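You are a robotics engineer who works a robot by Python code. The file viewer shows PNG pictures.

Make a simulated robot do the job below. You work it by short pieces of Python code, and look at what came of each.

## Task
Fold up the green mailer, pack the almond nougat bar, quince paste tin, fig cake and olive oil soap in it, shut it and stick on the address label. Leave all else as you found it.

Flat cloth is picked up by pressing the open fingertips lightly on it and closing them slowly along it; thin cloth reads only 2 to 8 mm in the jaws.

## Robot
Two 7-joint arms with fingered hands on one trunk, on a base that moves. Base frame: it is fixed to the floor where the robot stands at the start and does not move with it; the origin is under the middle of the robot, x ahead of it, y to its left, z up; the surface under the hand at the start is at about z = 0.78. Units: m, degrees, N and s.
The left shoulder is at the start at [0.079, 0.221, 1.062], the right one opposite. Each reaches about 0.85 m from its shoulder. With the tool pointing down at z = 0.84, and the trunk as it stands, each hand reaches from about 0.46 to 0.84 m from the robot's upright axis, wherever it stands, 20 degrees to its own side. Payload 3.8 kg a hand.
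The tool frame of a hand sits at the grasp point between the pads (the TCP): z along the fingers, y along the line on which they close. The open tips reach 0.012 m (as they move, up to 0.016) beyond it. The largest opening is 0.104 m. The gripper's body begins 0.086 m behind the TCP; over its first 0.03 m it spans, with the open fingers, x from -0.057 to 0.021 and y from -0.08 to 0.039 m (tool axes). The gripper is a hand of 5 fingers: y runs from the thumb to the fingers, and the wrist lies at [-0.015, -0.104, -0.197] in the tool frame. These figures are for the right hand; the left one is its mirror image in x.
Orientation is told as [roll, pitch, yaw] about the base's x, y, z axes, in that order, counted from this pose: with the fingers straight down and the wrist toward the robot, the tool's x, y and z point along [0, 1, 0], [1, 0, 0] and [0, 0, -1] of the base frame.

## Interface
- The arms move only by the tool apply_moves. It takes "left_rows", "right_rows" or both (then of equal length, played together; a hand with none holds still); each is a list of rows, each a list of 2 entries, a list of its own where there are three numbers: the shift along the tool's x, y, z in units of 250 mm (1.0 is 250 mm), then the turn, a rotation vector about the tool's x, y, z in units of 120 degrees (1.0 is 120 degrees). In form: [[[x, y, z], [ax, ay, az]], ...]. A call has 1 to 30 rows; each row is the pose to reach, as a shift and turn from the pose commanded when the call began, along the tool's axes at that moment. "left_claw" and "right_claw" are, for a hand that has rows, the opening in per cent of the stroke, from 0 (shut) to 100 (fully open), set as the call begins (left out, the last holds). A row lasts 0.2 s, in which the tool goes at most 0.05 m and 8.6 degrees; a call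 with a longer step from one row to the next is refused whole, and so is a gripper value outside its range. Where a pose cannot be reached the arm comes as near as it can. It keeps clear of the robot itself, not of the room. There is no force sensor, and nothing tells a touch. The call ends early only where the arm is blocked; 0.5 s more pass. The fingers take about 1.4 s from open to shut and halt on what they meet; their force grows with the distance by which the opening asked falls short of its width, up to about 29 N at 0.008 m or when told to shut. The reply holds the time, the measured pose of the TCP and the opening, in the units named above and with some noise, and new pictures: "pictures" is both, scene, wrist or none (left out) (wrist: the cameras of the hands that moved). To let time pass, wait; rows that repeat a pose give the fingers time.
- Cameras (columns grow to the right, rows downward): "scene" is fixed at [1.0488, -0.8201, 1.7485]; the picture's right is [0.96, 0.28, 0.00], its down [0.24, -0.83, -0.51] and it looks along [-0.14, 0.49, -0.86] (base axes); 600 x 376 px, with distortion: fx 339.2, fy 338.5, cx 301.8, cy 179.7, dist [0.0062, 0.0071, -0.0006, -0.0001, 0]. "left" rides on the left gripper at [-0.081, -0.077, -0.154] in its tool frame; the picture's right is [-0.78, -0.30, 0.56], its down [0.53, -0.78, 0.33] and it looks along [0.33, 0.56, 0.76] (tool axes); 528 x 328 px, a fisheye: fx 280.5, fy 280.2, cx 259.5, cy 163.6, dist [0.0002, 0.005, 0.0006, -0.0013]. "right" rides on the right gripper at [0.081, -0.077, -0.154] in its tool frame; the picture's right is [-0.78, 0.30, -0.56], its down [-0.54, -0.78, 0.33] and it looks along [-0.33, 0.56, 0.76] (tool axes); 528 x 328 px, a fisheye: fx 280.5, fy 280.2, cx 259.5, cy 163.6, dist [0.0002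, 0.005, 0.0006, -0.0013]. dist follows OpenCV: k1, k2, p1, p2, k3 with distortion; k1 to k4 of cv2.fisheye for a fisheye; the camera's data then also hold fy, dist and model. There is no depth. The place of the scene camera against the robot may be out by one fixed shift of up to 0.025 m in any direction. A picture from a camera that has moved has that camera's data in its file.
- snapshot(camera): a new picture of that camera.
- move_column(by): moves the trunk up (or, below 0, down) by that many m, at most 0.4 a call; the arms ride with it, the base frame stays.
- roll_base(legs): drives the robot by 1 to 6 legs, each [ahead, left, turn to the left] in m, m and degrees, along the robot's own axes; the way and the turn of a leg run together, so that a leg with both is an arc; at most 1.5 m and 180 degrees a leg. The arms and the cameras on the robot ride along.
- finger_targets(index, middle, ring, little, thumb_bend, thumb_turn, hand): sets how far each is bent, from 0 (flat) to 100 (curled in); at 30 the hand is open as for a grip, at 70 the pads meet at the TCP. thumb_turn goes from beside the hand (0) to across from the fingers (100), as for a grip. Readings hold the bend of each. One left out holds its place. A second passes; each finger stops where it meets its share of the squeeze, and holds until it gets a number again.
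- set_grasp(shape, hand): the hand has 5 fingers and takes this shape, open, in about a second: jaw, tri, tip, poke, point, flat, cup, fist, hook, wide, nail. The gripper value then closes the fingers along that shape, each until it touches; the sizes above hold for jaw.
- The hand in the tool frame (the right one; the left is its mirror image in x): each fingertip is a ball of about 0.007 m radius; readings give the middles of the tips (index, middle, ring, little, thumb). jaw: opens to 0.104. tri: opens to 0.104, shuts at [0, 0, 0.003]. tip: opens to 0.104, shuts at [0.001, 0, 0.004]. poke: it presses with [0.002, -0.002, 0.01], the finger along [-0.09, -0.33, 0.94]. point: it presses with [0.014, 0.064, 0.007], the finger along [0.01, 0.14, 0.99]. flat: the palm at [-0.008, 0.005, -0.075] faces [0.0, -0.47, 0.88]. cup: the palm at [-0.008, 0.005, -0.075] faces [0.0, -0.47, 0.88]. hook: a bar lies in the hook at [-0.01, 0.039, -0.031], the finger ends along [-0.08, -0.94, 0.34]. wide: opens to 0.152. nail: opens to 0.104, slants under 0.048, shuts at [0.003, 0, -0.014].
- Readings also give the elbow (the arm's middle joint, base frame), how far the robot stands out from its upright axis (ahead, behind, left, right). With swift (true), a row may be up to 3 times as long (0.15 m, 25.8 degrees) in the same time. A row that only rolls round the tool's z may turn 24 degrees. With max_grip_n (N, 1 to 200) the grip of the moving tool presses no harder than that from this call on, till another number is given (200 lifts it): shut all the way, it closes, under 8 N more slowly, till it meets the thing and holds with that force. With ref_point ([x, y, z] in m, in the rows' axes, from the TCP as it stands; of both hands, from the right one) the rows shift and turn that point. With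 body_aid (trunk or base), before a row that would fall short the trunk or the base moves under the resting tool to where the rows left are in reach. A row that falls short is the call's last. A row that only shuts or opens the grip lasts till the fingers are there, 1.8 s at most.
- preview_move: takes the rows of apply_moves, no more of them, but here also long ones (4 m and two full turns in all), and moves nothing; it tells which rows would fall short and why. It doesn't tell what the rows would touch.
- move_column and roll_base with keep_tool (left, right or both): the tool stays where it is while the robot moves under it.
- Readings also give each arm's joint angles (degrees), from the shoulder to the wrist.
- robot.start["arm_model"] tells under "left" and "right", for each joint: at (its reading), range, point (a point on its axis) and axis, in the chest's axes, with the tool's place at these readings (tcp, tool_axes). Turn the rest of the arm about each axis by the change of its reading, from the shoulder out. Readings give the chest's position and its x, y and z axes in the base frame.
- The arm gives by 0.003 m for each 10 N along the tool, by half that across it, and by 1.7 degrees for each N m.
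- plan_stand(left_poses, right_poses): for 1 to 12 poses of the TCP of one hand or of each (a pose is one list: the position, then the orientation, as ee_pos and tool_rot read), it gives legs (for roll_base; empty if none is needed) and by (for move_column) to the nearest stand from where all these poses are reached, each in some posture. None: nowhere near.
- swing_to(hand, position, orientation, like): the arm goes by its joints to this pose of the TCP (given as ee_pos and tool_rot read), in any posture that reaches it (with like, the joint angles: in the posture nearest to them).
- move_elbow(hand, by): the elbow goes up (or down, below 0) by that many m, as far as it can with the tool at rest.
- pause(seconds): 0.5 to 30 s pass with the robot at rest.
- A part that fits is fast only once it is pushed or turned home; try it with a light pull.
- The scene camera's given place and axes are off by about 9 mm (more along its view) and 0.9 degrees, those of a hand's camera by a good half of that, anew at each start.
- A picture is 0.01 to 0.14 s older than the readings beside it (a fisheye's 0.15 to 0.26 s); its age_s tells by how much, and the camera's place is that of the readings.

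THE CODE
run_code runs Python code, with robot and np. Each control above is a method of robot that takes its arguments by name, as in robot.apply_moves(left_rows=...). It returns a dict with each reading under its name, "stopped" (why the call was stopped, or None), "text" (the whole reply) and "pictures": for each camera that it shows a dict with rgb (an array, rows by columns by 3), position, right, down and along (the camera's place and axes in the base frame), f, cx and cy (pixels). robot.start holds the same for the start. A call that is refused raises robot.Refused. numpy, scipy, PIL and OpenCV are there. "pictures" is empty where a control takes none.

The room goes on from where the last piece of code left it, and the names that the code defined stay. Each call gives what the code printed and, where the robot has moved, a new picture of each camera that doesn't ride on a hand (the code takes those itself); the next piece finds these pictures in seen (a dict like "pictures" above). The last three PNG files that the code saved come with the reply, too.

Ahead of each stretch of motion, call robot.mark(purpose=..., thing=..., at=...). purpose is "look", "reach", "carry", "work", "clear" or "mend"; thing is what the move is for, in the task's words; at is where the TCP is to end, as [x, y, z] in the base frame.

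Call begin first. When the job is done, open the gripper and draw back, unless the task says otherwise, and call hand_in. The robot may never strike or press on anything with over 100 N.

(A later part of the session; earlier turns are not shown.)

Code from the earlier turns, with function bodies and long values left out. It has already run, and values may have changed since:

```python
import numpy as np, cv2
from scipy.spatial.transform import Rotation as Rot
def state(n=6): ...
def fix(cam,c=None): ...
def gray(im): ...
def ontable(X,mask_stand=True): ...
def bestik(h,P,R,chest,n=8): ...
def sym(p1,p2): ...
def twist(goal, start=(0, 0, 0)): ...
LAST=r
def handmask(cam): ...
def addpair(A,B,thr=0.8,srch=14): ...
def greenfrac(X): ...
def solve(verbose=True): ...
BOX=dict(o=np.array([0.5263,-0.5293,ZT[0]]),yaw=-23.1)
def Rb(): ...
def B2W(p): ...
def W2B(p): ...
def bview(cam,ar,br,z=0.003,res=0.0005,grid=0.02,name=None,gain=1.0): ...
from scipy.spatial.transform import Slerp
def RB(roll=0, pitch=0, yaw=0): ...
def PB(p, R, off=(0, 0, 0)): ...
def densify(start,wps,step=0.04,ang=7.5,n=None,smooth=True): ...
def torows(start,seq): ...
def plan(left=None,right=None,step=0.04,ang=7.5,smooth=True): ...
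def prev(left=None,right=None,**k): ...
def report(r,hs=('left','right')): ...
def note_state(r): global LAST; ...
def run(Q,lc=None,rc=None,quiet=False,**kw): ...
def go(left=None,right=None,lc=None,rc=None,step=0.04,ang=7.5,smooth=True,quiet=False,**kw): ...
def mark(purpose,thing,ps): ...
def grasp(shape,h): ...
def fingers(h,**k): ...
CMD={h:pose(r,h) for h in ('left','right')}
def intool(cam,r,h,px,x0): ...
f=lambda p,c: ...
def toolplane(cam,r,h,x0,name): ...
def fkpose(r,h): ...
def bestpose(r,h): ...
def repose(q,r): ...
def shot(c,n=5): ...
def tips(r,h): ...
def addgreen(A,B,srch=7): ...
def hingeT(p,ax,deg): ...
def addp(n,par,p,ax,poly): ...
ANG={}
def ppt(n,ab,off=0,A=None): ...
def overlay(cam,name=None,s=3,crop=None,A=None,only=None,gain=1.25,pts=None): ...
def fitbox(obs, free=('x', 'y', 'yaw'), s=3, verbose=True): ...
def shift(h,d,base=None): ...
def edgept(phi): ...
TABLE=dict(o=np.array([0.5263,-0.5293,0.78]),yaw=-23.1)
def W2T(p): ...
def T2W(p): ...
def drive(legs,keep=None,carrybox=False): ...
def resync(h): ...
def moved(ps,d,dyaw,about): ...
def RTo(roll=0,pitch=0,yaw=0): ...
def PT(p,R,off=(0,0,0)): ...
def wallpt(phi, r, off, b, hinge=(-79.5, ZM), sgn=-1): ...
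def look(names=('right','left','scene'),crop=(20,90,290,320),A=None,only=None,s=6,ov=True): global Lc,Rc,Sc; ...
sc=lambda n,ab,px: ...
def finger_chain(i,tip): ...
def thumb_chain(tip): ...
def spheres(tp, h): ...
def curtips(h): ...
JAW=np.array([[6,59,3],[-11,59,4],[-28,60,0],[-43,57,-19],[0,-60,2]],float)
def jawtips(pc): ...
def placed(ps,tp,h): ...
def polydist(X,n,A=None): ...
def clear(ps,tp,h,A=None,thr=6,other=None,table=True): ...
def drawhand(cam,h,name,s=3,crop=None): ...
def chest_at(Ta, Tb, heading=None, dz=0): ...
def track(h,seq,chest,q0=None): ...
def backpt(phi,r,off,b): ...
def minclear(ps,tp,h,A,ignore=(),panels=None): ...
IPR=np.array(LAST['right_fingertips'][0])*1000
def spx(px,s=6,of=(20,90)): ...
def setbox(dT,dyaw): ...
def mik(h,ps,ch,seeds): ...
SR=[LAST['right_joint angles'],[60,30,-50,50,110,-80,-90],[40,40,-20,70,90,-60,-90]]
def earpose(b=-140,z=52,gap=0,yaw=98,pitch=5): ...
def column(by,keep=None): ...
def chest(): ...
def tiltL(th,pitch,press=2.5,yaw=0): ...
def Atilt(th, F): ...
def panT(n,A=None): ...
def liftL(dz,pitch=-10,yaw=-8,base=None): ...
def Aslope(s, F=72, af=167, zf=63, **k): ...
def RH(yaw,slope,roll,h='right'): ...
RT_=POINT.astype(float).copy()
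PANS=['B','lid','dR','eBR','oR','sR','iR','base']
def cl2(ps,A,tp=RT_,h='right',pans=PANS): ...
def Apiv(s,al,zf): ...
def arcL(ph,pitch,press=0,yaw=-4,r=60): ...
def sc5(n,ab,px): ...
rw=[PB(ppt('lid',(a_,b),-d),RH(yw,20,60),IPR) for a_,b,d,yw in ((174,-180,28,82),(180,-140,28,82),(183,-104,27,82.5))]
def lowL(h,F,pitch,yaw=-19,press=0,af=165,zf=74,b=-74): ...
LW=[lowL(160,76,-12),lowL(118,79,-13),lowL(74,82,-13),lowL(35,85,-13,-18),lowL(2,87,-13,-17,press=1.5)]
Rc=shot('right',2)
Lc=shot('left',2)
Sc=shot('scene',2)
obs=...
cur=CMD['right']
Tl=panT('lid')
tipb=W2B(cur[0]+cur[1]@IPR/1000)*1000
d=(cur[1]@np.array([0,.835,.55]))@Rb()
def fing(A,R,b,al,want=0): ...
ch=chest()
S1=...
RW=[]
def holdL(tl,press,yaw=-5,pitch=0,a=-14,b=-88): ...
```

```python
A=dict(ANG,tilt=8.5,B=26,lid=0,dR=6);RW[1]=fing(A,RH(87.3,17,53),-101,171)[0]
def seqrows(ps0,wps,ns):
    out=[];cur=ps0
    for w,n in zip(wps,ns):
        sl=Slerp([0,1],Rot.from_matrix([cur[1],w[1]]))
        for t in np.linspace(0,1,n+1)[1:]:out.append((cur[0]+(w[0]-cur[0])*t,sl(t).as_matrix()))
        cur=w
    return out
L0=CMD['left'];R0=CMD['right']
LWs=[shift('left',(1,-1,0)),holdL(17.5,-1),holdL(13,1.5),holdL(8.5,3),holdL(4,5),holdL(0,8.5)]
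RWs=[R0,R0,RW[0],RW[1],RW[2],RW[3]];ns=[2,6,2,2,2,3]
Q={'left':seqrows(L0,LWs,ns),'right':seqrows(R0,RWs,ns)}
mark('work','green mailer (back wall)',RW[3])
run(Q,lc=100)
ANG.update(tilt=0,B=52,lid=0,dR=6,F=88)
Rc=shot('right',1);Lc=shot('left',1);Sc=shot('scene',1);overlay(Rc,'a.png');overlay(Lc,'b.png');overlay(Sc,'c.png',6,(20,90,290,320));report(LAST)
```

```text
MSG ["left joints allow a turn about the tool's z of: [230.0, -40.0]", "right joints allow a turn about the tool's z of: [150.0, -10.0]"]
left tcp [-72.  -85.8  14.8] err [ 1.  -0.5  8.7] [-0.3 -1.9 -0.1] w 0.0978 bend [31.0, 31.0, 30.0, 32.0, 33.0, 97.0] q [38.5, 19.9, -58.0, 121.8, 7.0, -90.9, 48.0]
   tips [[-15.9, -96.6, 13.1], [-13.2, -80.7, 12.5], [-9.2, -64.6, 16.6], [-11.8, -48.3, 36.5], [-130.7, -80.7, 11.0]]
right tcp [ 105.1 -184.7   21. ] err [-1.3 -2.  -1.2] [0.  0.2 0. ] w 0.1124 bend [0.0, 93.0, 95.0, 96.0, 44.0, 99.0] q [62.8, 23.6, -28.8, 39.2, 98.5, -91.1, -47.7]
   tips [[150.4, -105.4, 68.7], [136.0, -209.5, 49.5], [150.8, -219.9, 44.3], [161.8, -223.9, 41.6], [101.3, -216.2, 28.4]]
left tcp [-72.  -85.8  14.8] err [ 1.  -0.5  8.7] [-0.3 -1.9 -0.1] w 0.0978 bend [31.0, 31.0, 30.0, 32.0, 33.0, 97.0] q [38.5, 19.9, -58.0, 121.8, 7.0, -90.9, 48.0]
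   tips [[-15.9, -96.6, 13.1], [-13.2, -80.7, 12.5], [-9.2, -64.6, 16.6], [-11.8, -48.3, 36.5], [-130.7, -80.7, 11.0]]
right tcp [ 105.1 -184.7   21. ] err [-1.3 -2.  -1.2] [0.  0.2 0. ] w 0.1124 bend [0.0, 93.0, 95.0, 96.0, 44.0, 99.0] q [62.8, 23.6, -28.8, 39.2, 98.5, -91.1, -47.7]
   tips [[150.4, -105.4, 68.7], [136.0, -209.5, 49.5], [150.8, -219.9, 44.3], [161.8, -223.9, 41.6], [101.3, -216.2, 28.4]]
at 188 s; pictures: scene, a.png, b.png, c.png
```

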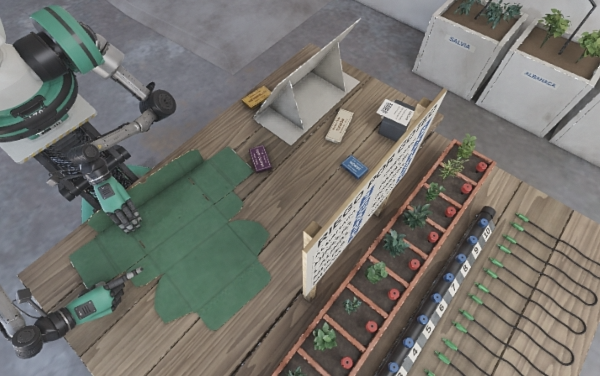

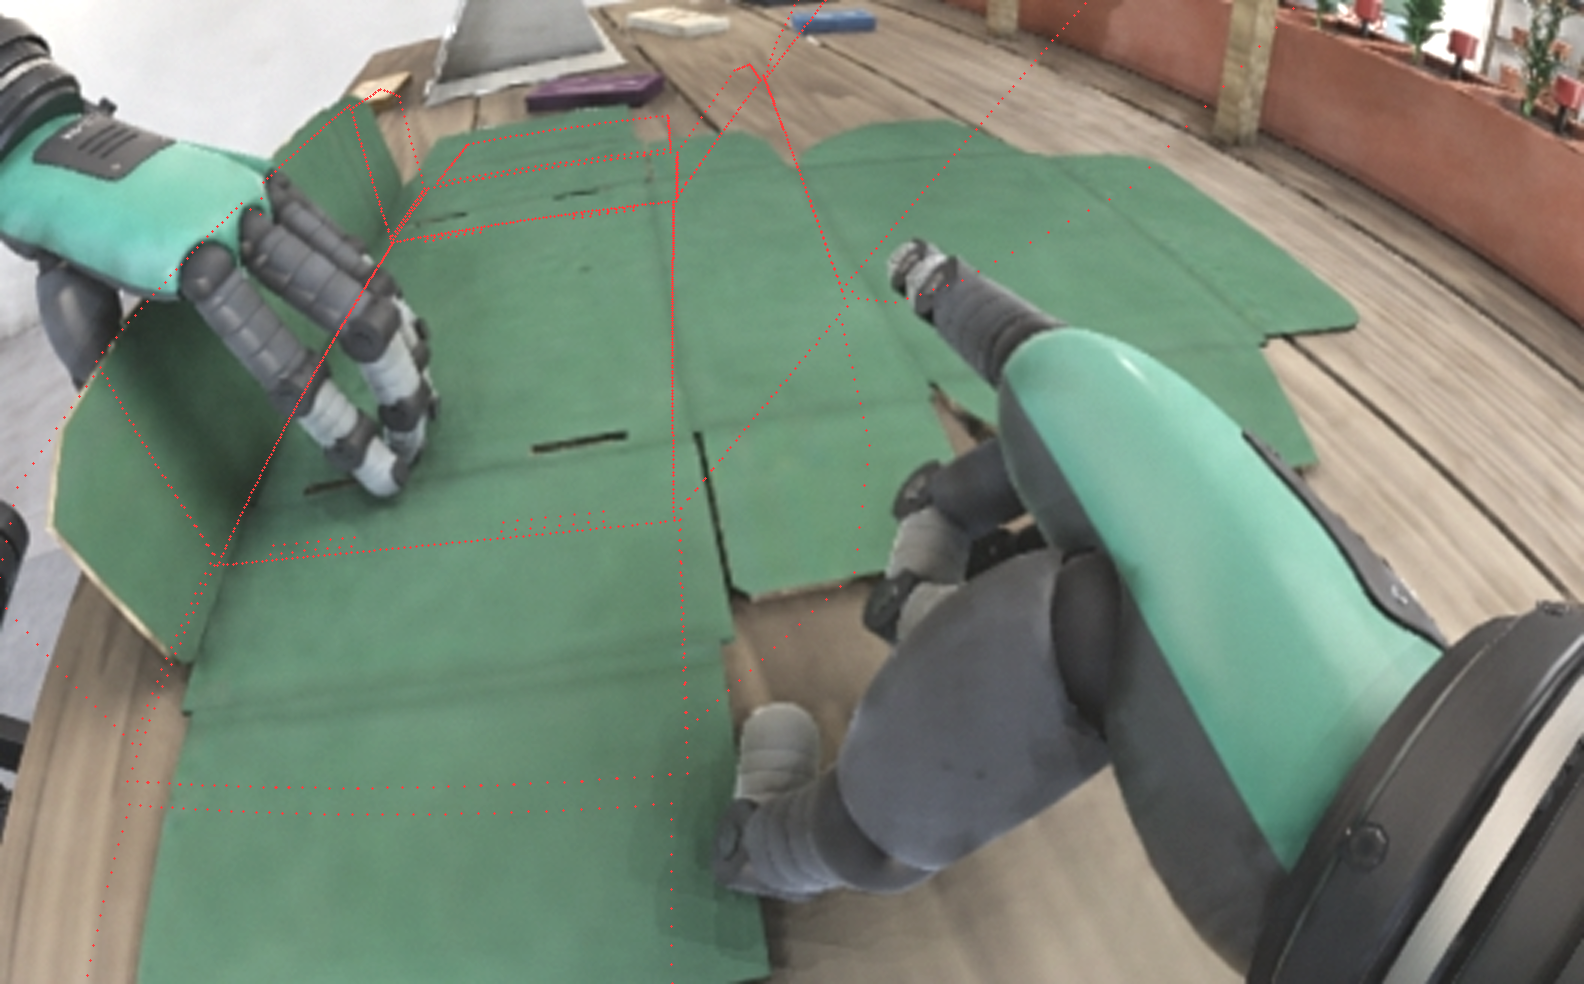

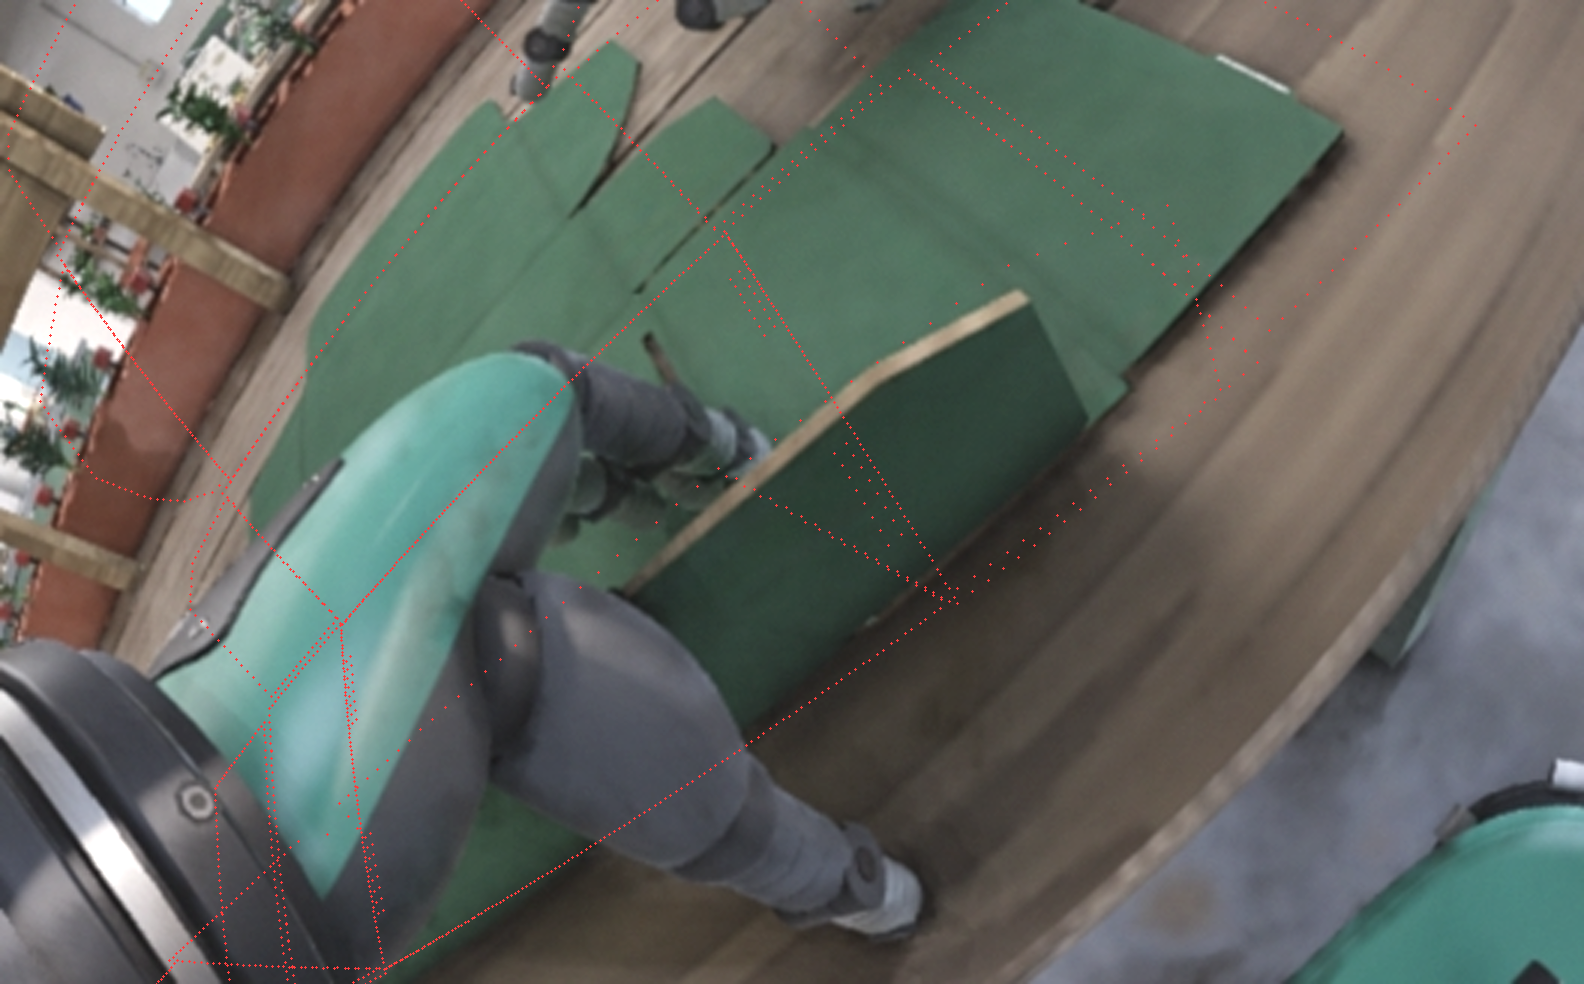

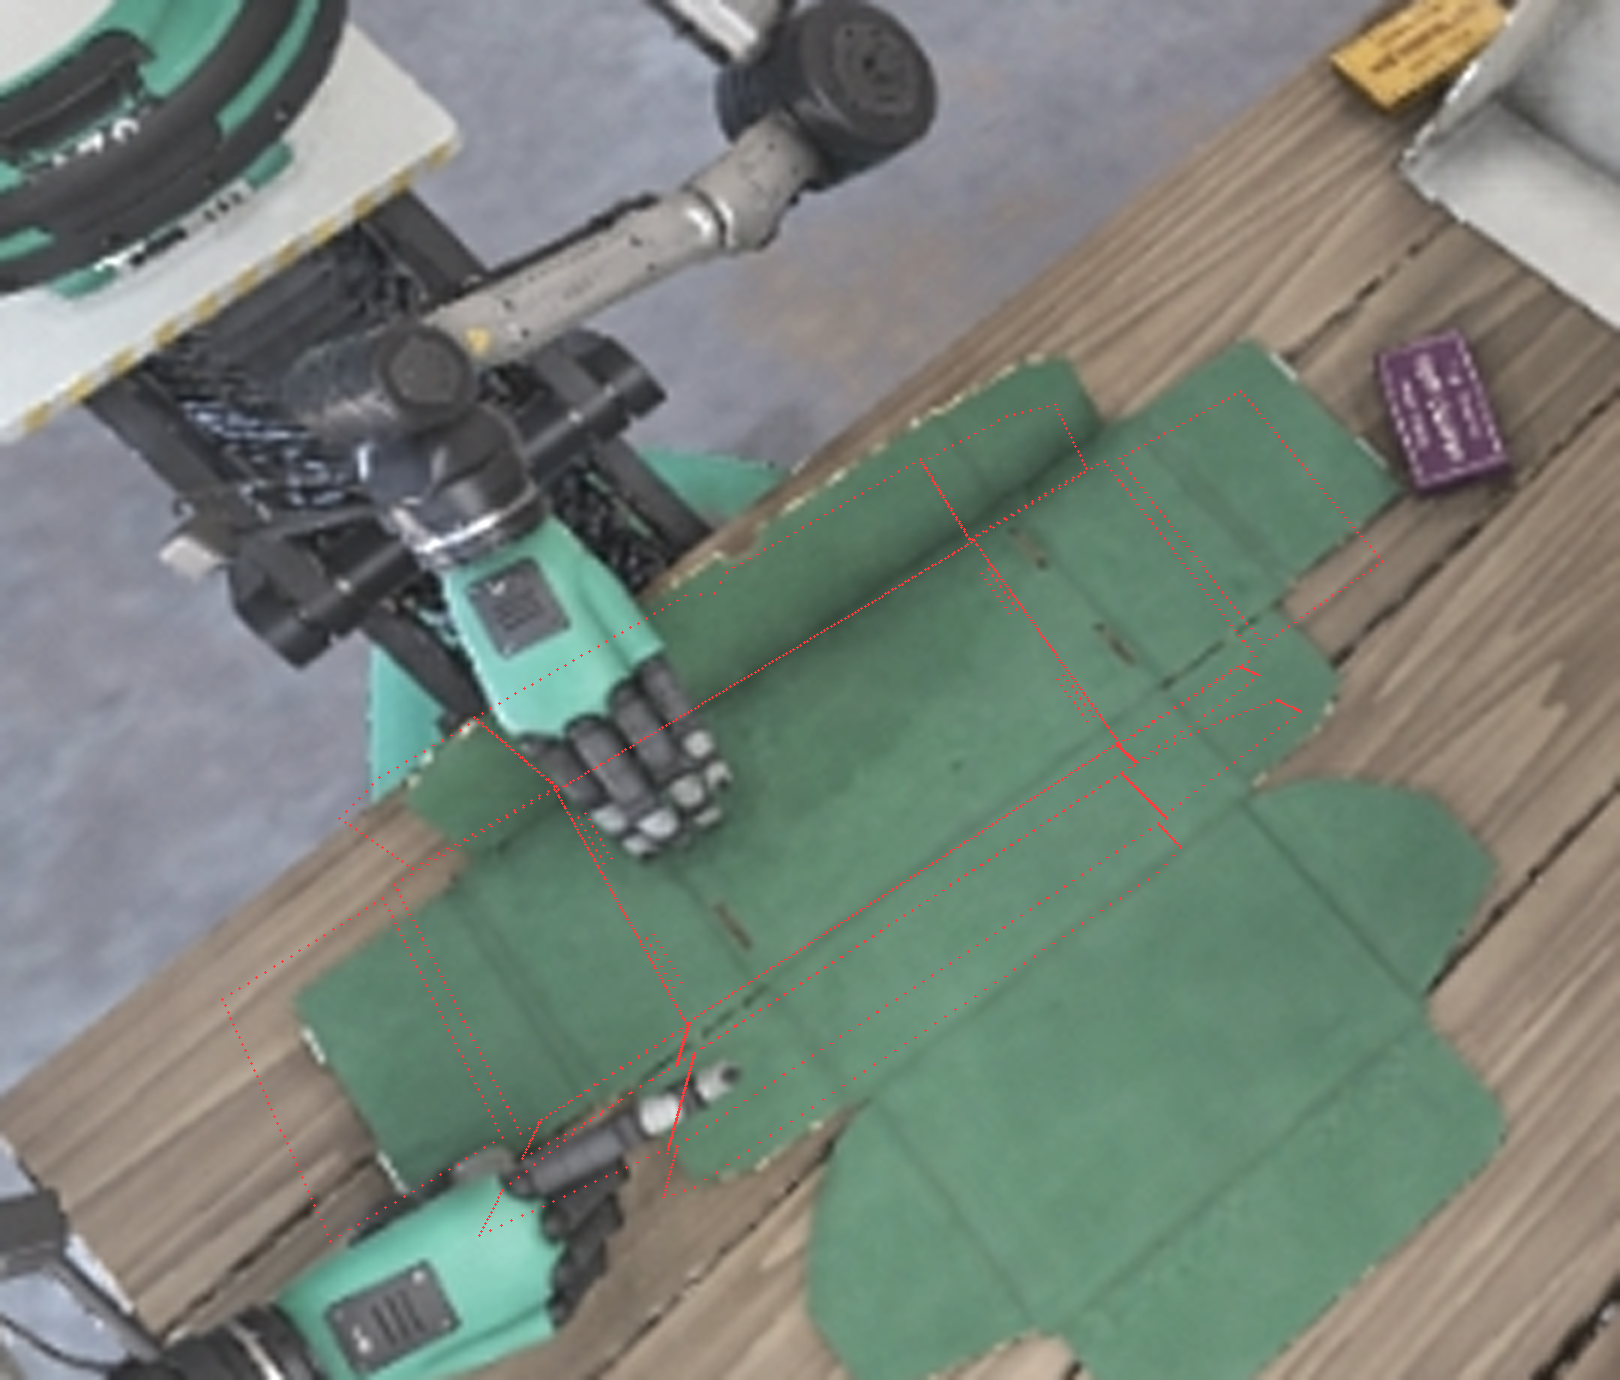

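```python
ANG.update(tilt=0,B=0,lid=0,dR=0,F=88)
obs=[sc('iR',(-74,-295),(293,995)),sc('iL',(-74,295),(1248,336)),sc('iL',(74,295),(1403,489)),sc('dL',(286,187),(1499,864)),sc('eBL',(145,196),(1340,676)),sc('eFL',(-146,196),(1066,357)),sc('eFR',(-146,-196),(398,797)),sc('lid',(163,-112),(869,1100)),sc('lid',(163,112),(1248,797)),sc('lid',(317,112),(1422,998)),
(Rc,'lid',(163,-112),(931,384)),(Rc,'oR',(81,-122.5),(697,433)),(Rc,'dR',(286,-187),(1319,465)),(Rc,'eFR',(-146,-196),(50,528)),(Rc,'iR',(74,-295),(771,976)),(Rc,'oR',(-81,-207),(183,712)),
(Lc,'iR',(-74,-295),(1344,128)),(Lc,'dR',(286,-187),(611,40)),(Lc,'eBR',(145,-196),(716,96)),(Lc,'eFR',(-146,-196),(1022,294))]
fitbox(obs,free=('x','y','yaw','F','eFR'))
print(W2T(BOX['o']),BOX['yaw']-TABLE['yaw']);report(LAST)
def RU(psi,nose=0,yaw=90):
    # right hand from the right side, palm up (psi=0); psi rolls it with the rising back wall; nose>0 = fingertips lower than wrist
    E=lambda ax,d:Rot.from_euler(ax,d,degrees=True).as_matrix()
    R0=np.array([[1,0,0],[0,0,1],[0,-1,0]],float)  # columns: x=+a, y=-z, z=+b
    return Rb()@E('z',yaw-90)@E('y',-psi)@E('x',-nose)@R0
print((Rb().T@RU(0)).round(2),(Rb().T@RU(30,10)).round(2))
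ch=chest();o_save=BOX['o'].copy();y_save=BOX['yaw']
SU=[[60,30,-40,50,110,-80,100],[50,40,-30,70,100,-70,60],[60,30,-30,50,100,-90,150]]
for oT,yw in (((-70,-15),-12),((-75,-35),-14)):
    BOX['o']=T2W((*oT,0));BOX['yaw']=TABLE['yaw']+yw
    for nose in (0,-15):
        print(oT,nose,[mik('right',PB(p,RU(psi,nose,y)),ch,SU) for p,psi,y in (((188,-190,48),-15,85),((188,-112,48),-15,88),((150,-112,90),50,90),((10,-112,95),90,95))])
BOX['o']=o_save;BOX['yaw']=y_save
```

```text
{'x': 501.0, 'y': -494.4, 'yaw': -29.3, 'F': 87.0, 'eFR': -7.4} res px [-0.3, 1.1, 0.0, 0.5, 0.5, 0.4, 1.1, 0.3, 1.3, 0.3, 1.0, 0.1, -0.7, -0.1, 0.8, -1.2, -0.7, 0.3, 1.7, 1.4, -2.0, -0.2, 0.1, 1.1, -1.0, 0.5, -0.1, -0.8, 0.8, -1.6, 1.9, -1.0, 0.8, 1.7, 0.7, 0.3, 0.7, 0.6, 2.3, -1.7]
[-36.92870343  22.13649729   0.        ] -6.22766320521233
left tcp [ -78.3 -110.7   14.8] err [ 0.9 -0.6  8.7] [-0.4 -1.9 -0.1] w 0.0978 bend [31.0, 31.0, 30.0, 32.0, 33.0, 97.0] q [38.5, 19.9, -58.0, 121.8, 7.0, -90.9, 48.0]
   tips [[-23.4, -126.3, 13.1], [-19.2, -110.7, 12.5], [-13.9, -95.0, 16.6], [-15.1, -78.5, 36.5], [-136.4, -100.4, 11.0]]
right tcp [  89.5 -224.7   21. ] err [-1.4 -1.9 -1.2] [0.  0.1 0. ] w 0.1124 bend [0.0, 93.0, 95.0, 96.0, 44.0, 99.0] q [62.8, 23.6, -28.8, 39.2, 98.5, -91.1, -47.7]
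   tips [[141.6, -149.6, 68.7], [118.1, -252.1, 49.5], [131.9, -263.7, 44.3], [142.5, -268.6, 41.6], [82.9, -255.7, 28.4]]
[[ 1.  0. -0.]
 [-0.  0.  1.]
 [ 0. -1.  0.]] [[ 0.87  0.49  0.09]
 [ 0.   -0.17  0.98]
 [ 0.5  -0.85 -0.15]]
(-70, -15) 0 [(0, 0, [57, 40, -41, 58, 108, -79, 113]), (0, 0, [62, 31, -45, 55, 105, -77, 115]), (0, 0, [36, 47, -36, 97, 87, -31, 85]), (0, 0, [-4, 33, -10, 117, 110, -24, 9])]
(-70, -15) -15 [(0, 0, [50, 37, -33, 56, 118, -76, 104]), (0, 0, [54, 29, -37, 53, 114, -74, 106]), (0, 0, [35, 36, -26, 82, 110, -48, 54]), (0, 0, [6, 33, -10, 107, 117, -44, 6])]
(-75, -35) 0 [(0, 0, [54, 44, -39, 63, 110, -78, 114]), (0, 0, [59, 36, -43, 60, 106, -76, 117]), (0, 0, [32, 51, -33, 100, 89, -29, 85]), (0, 0, [-9, 32, -6, 119, 111, -25, 8])]
(-75, -35) -15 [(0, 0, [46, 41, -31, 60, 120, -75, 104]), (0, 0, [51, 33, -35, 58, 115, -72, 107]), (0, 0, [31, 39, -23, 85, 112, -47, 54]), (0, 0, [2, 34, -7, 109, 119, -43, 5])]
at 188 s; pictures: none, as the robot has not moved
```

```python
def clj(ps,A,tp,h='right',skip=('i3','m3','r3','t3'),pans=PANS):
    X,r,N=placed(ps,tp,h);sk=np.isin(N,skip);mo=(99,'')
    for n in pans:
        d=np.where(sk,99,polydist(X,n,A)-r);k=d.argmin()
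        if d[k]<mo[0]:mo=(round(d[k]),str(N[k])+'-'+n)
    Tq=W2T(B2W(X/1000));on=(Tq[:,0]>-209-r)&(Tq[:,1]>-388-r);d=np.where(on,X[:,2]-r,99);k=d.argmin()
    return mo,(round(d[k]),str(N[k]))
for al in (185,200,215):
  for b in (-108,-116):
    for nose in (0,10):
        A=Apiv(19,al,58);p=ppt('lid',(al,b),0,A)
        print(al,b,nose,[clj(PB(p,RU(-19,nose,90),(0,0,3.5)),A,jawtips(c)) for c in (35,3)])
for ph,psi in ((50,50),(70,60),(90,70),(110,80),(128,90)):
    A=dict(ANG,B=ph);p=ppt('lid',(200,-112),0,A)
    print(ph,psi,clj(PB(p,RU(psi,5,90),(0,0,3.5)),A,jawtips(3)),clj(PB(p,RU(ph,5,90),(0,0,3.5)),A,jawtips(3)))
```

```text
185 -108 0 [((-13, 'palm-eBR'), (4, 'i1')), ((-13, 'palm-eBR'), (13, 'i1'))]
185 -108 10 [((-12, 'palm-eBR'), (12, 'i1')), ((-12, 'palm-eBR'), (19, 'i1'))]
185 -116 0 [((-7, 'palm-eBR'), (4, 'i1')), ((-7, 'palm-eBR'), (13, 'i1'))]
185 -116 10 [((-10, 'l1-eBR'), (12, 'i1')), ((-11, 'l1-eBR'), (19, 'i1'))]
200 -108 0 [((-3, 'palm-eBR'), (4, 'i1')), ((-3, 'palm-eBR'), (13, 'i1'))]
200 -108 10 [((-9, 'l1-eBR'), (12, 'i1')), ((-9, 'l1-eBR'), (19, 'i1'))]
200 -116 0 [((0, 'palm-eBR'), (4, 'i1')), ((0, 'palm-eBR'), (13, 'i1'))]
200 -116 10 [((-5, 'l1-eBR'), (12, 'i1')), ((-6, 'l1-eBR'), (19, 'i1'))]
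215 -108 0 [((-3, 'palm-dR'), (4, 'i1')), ((-3, 'palm-dR'), (13, 'i1'))]
215 -108 10 [((-8, 'i1-dR'), (12, 'i1')), ((-8, 'i1-dR'), (19, 'i1'))]
215 -116 0 [((2, 'palm-dR'), (4, 'i1')), ((2, 'palm-dR'), (13, 'i1'))]
215 -116 10 [((-2, 'i1-dR'), (12, 'i1')), ((-3, 'i1-dR'), (19, 'i1'))]
50 50 ((-5, 'l1-eBR'), (33, 'l1')) ((-5, 'l1-eBR'), (33, 'l1'))
70 60 ((-9, 'l1-eBR'), (53, 'l1')) ((-5, 'l1-eBR'), (54, 'l1'))
90 70 ((-10, 'l1-eBR'), (61, 'l1')) ((-5, 'l1-eBR'), (62, 'l1'))
110 80 ((-10, 'l1-eBR'), (55, 'l1')) ((-5, 'l1-eBR'), (15, 'wrist'))
128 90 ((-8, 'r1-eBR'), (37, 'l1')) ((-35, 'wrist-iR'), (-35, 'wrist'))
at 188 s; pictures: none, as the robot has not moved
```

```python
resync('right');ch=chest()
bP=-78
pin=arcL(87,-8,0,-12)
Rwait=PB((175,-285,70),RU(-15,0,84))
rw=[PB((110,-262,62),CMD['right'][1]),Rwait]
mid=(PB((140,-280,85),np.eye(3))[0],Slerp([0,1],Rot.from_matrix([CMD['right'][1],Rwait[1]]))(0.45).as_matrix())
rw=[mid,Rwait]
Q=plan(None,rw,ang=8)
print(len(Q['right']),[clj(p,ANG,RT_,skip=())[1] for p in Q['right']],min(clj(p,ANG,RT_,skip=())[0] for p in Q['right']));print(track('right',Q['right'],ch)[::3])
print(clj(Rwait,ANG,JAW,skip=()))
prev([shift('left',(0,3,30)),pin],rw,ang=8)
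```

```text
20 [(21, 'l1'), (26, 'l1'), (30, 'l1'), (35, 'l1'), (38, 'l1'), (41, 'l1'), (43, 'l1'), (45, 'l1'), (36, 'i3'), (26, 'i3'), (17, 'i3'), (8, 'i3'), (0, 'i3'), (-7, 'i3'), (-14, 'i3'), (-19, 'i3'), (-24, 'i3'), (-28, 'i3'), (-31, 'i3'), (-33, 'i3')] (28, 't2-iR')
[(0, 0, [65, 23, -29, 35, 98, -92, -42]), (0, 0, [76, 21, -31, 17, 97, -95, -27]), (7, 1, [77, 23, -29, 17, 95, -96, -4]), (12, 2, [75, 24, -25, 20, 90, -96, 20]), (6, 1, [76, 24, -22, 17, 86, -96, 41]), (1, 0, [79, 22, -23, 11, 83, -96, 60]), (0, 0, [82, 21, -24, 6, 82, -97, 81])]
((40, 'l3-iR'), (0, 'm2'))
20 rows: right hand would fall short: row 5, 6, 7, 8, 9, 10, 11, 12, 13, 14, 15 (row 5: the arm is stretched; short by 0.005 m and 2.0 degrees; another posture of the arm reaches the last pose; with body_aid the robot looks for a place from which the rows are in reach)
left fingertips at the last pose, as now bent (base frame): [[0.43, -0.564, 0.849], [0.443, -0.553, 0.849], [0.454, -0.541, 0.853], [0.46, -0.525, 0.871], [0.347, -0.483, 0.834]]
right fingertips at the last pose, as now bent (base frame): [[0.49, -0.84, 0.754], [0.482, -0.861, 0.856], [0.465, -0.859, 0.864], [0.453, -0.858, 0.867], [0.513, -0.844, 0.876]]
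at 188 s; pictures: scene
```

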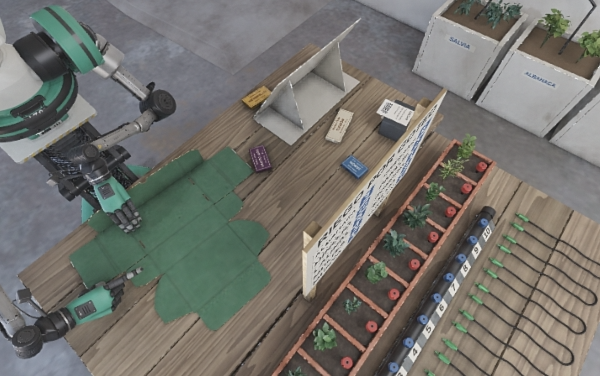

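```python
Rwait=PB((140,-305,72),RU(-15,0,78))
Rm=Slerp([0,1],Rot.from_matrix([CMD['right'][1],Rwait[1]]))
mid=(PB((100,-275,75),np.eye(3))[0],Rm(0.3).as_matrix())
Q=plan(None,[mid,Rwait],ang=8)
print([clj(p,ANG,JAW,skip=())[1][0] for p in Q['right']],track('right',Q['right'],ch)[::4])
mark('mend','green mailer (front wall)',pin)
go([shift('left',(-1,6,28)),pin],[mid],lc=30,step=0.02,ang=8)
grasp('jaw','right')
go([pin],[Rwait],lc=0,rc=35,ang=8.2)
```

```text
[14, 19, 23, 24, 23, 19, 13, 8, 4, 0, -2, -4, -4, -5, -5, -4, -3, -2, 0, 2] [(0, 0, [63, 25, -28, 39, 99, -92, -40]), (0, 0, [64, 30, -27, 40, 101, -94, -9]), (0, 0, [61, 33, -27, 42, 103, -92, 21]), (0, 0, [57, 37, -27, 48, 104, -89, 53]), (0, 0, [55, 40, -28, 54, 104, -87, 87])]
MSG ["left joints allow a turn about the tool's z of: [240.0, -60.0]", "right joints allow a turn about the tool's z of: [80.0, -20.0]"]
left tcp [-83.  -77.8  64.8] err [0.1 0.2 0.1] [ 0.1 -0.  -0.4] w 0.0326 bend [59.0, 58.0, 58.0, 58.0, 57.0, 100.0] q [37.7, 26.9, -53.1, 133.1, 8.9, -91.0, 45.5]
   tips [[-63.3, -87.6, 63.6], [-57.1, -71.0, 63.6], [-55.4, -55.9, 68.1], [-51.4, -39.9, 79.9], [-105.5, -72.1, 58.4]]
right tcp [  98.8 -273.5   75.1] err [-1.2  1.5  0.1] [-0.2  0.1  0.1] w 0.1102 bend [0.0, 93.0, 95.0, 96.0, 44.0, 99.0] q [62.4, 30.3, -25.3, 41.5, 100.5, -93.6, -1.2]
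   tips [[188.7, -230.0, 65.5], [126.1, -311.8, 84.9], [128.0, -327.6, 74.8], [131.8, -336.1, 67.3], [87.4, -298.7, 90.3]]
right jaw [31.0, 35.0, 35.0, 41.0, 22.0, 98.0] [[5.5, 56.0, 3.9], [-11.3, 52.8, 4.2], [-28.1, 52.3, 1.7], [-43.7, 47.6, -13.6], [-0.1, -57.4, 1.4]] 0.0954
MSG ["left joints allow a turn about the tool's z of: [240.0, -60.0]", "right joints allow a turn about the tool's z of: [20.0, -170.0]"]
left tcp [-82.9 -77.8  64.6] err [ 0.1  0.1 -0.1] [ 0.   0.1 -0.4] w 0.0001 bend [70.0, 71.0, 71.0, 72.0, 68.0, 100.0] q [37.6, 26.9, -53.2, 133.1, 8.8, -90.9, 45.5]
   tips [[-79.3, -85.0, 60.6], [-78.8, -64.6, 61.3], [-77.6, -51.3, 63.2], [-73.7, -35.4, 76.6], [-91.2, -77.0, 61.2]]
right tcp [ 140.1 -303.7   73.3] err [0.1 1.3 1.3] [-0.   0.1  0. ] w 0.0371 bend [56.0, 56.0, 56.0, 56.0, 56.0, 100.0] q [55.2, 41.7, -29.8, 57.8, 103.7, -87.2, 113.0]
   tips [[140.5, -299.1, 47.8], [123.4, -295.7, 50.5], [108.4, -296.7, 55.2], [89.6, -304.1, 57.5], [148.2, -301.5, 97.9]]
at 195 s; pictures: scene
```

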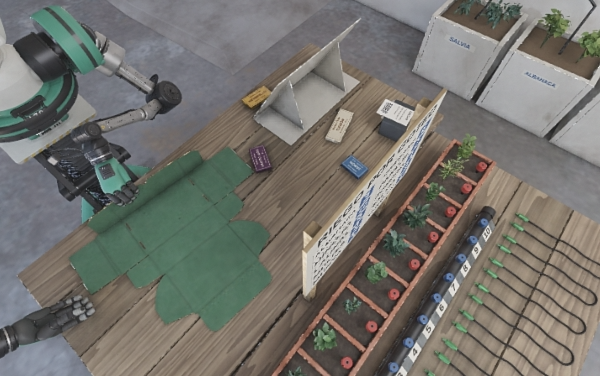

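```python
resync('left');resync('right')
up=[PB((-86,-87,88),RB(0,-8,-12)),PB((-84,-102,150),RB(0,-10,-15)),PB((-76,-112,212),RB(0,-13,-28))]
r=prev(up,step=0.024)
if 'every row' in r['text']:
    mark('work','green mailer (lift its front)',up[-1])
    go(up,step=0.024,ang=4)
    ANG.update(F=74,ry=19,tz=115,tilt=0,eFR=0,B=2,lid=2);BOX['o']=B2W(np.array([-0.005,-0.035,0]))
    look()
```

```text
7 rows: every row is in reach
left fingertips at the last pose, as now bent (base frame): [[0.379, -0.563, 0.989], [0.393, -0.55, 0.99], [0.403, -0.541, 0.991], [0.416, -0.531, 1.004], [0.376, -0.549, 0.988]]
MSG ["left joints allow a turn about the tool's z of: [220.0, -30.0]"]
left tcp [ -76.4 -110.2  212. ] err [-0.4  1.8  0. ] [ 0.  -0.1 -0. ] w 0.0001 bend [70.0, 71.0, 71.0, 72.0, 68.0, 100.0] q [54.0, 15.2, -41.5, 133.7, 28.9, -101.4, 31.9]
   tips [[-73.7, -119.4, 209.8], [-69.5, -102.7, 209.9], [-62.1, -86.8, 211.4], [-56.5, -71.8, 224.6], [-83.4, -108.7, 209.7]]
at 197 s; pictures: scene, a.png, b.png, c.png
```

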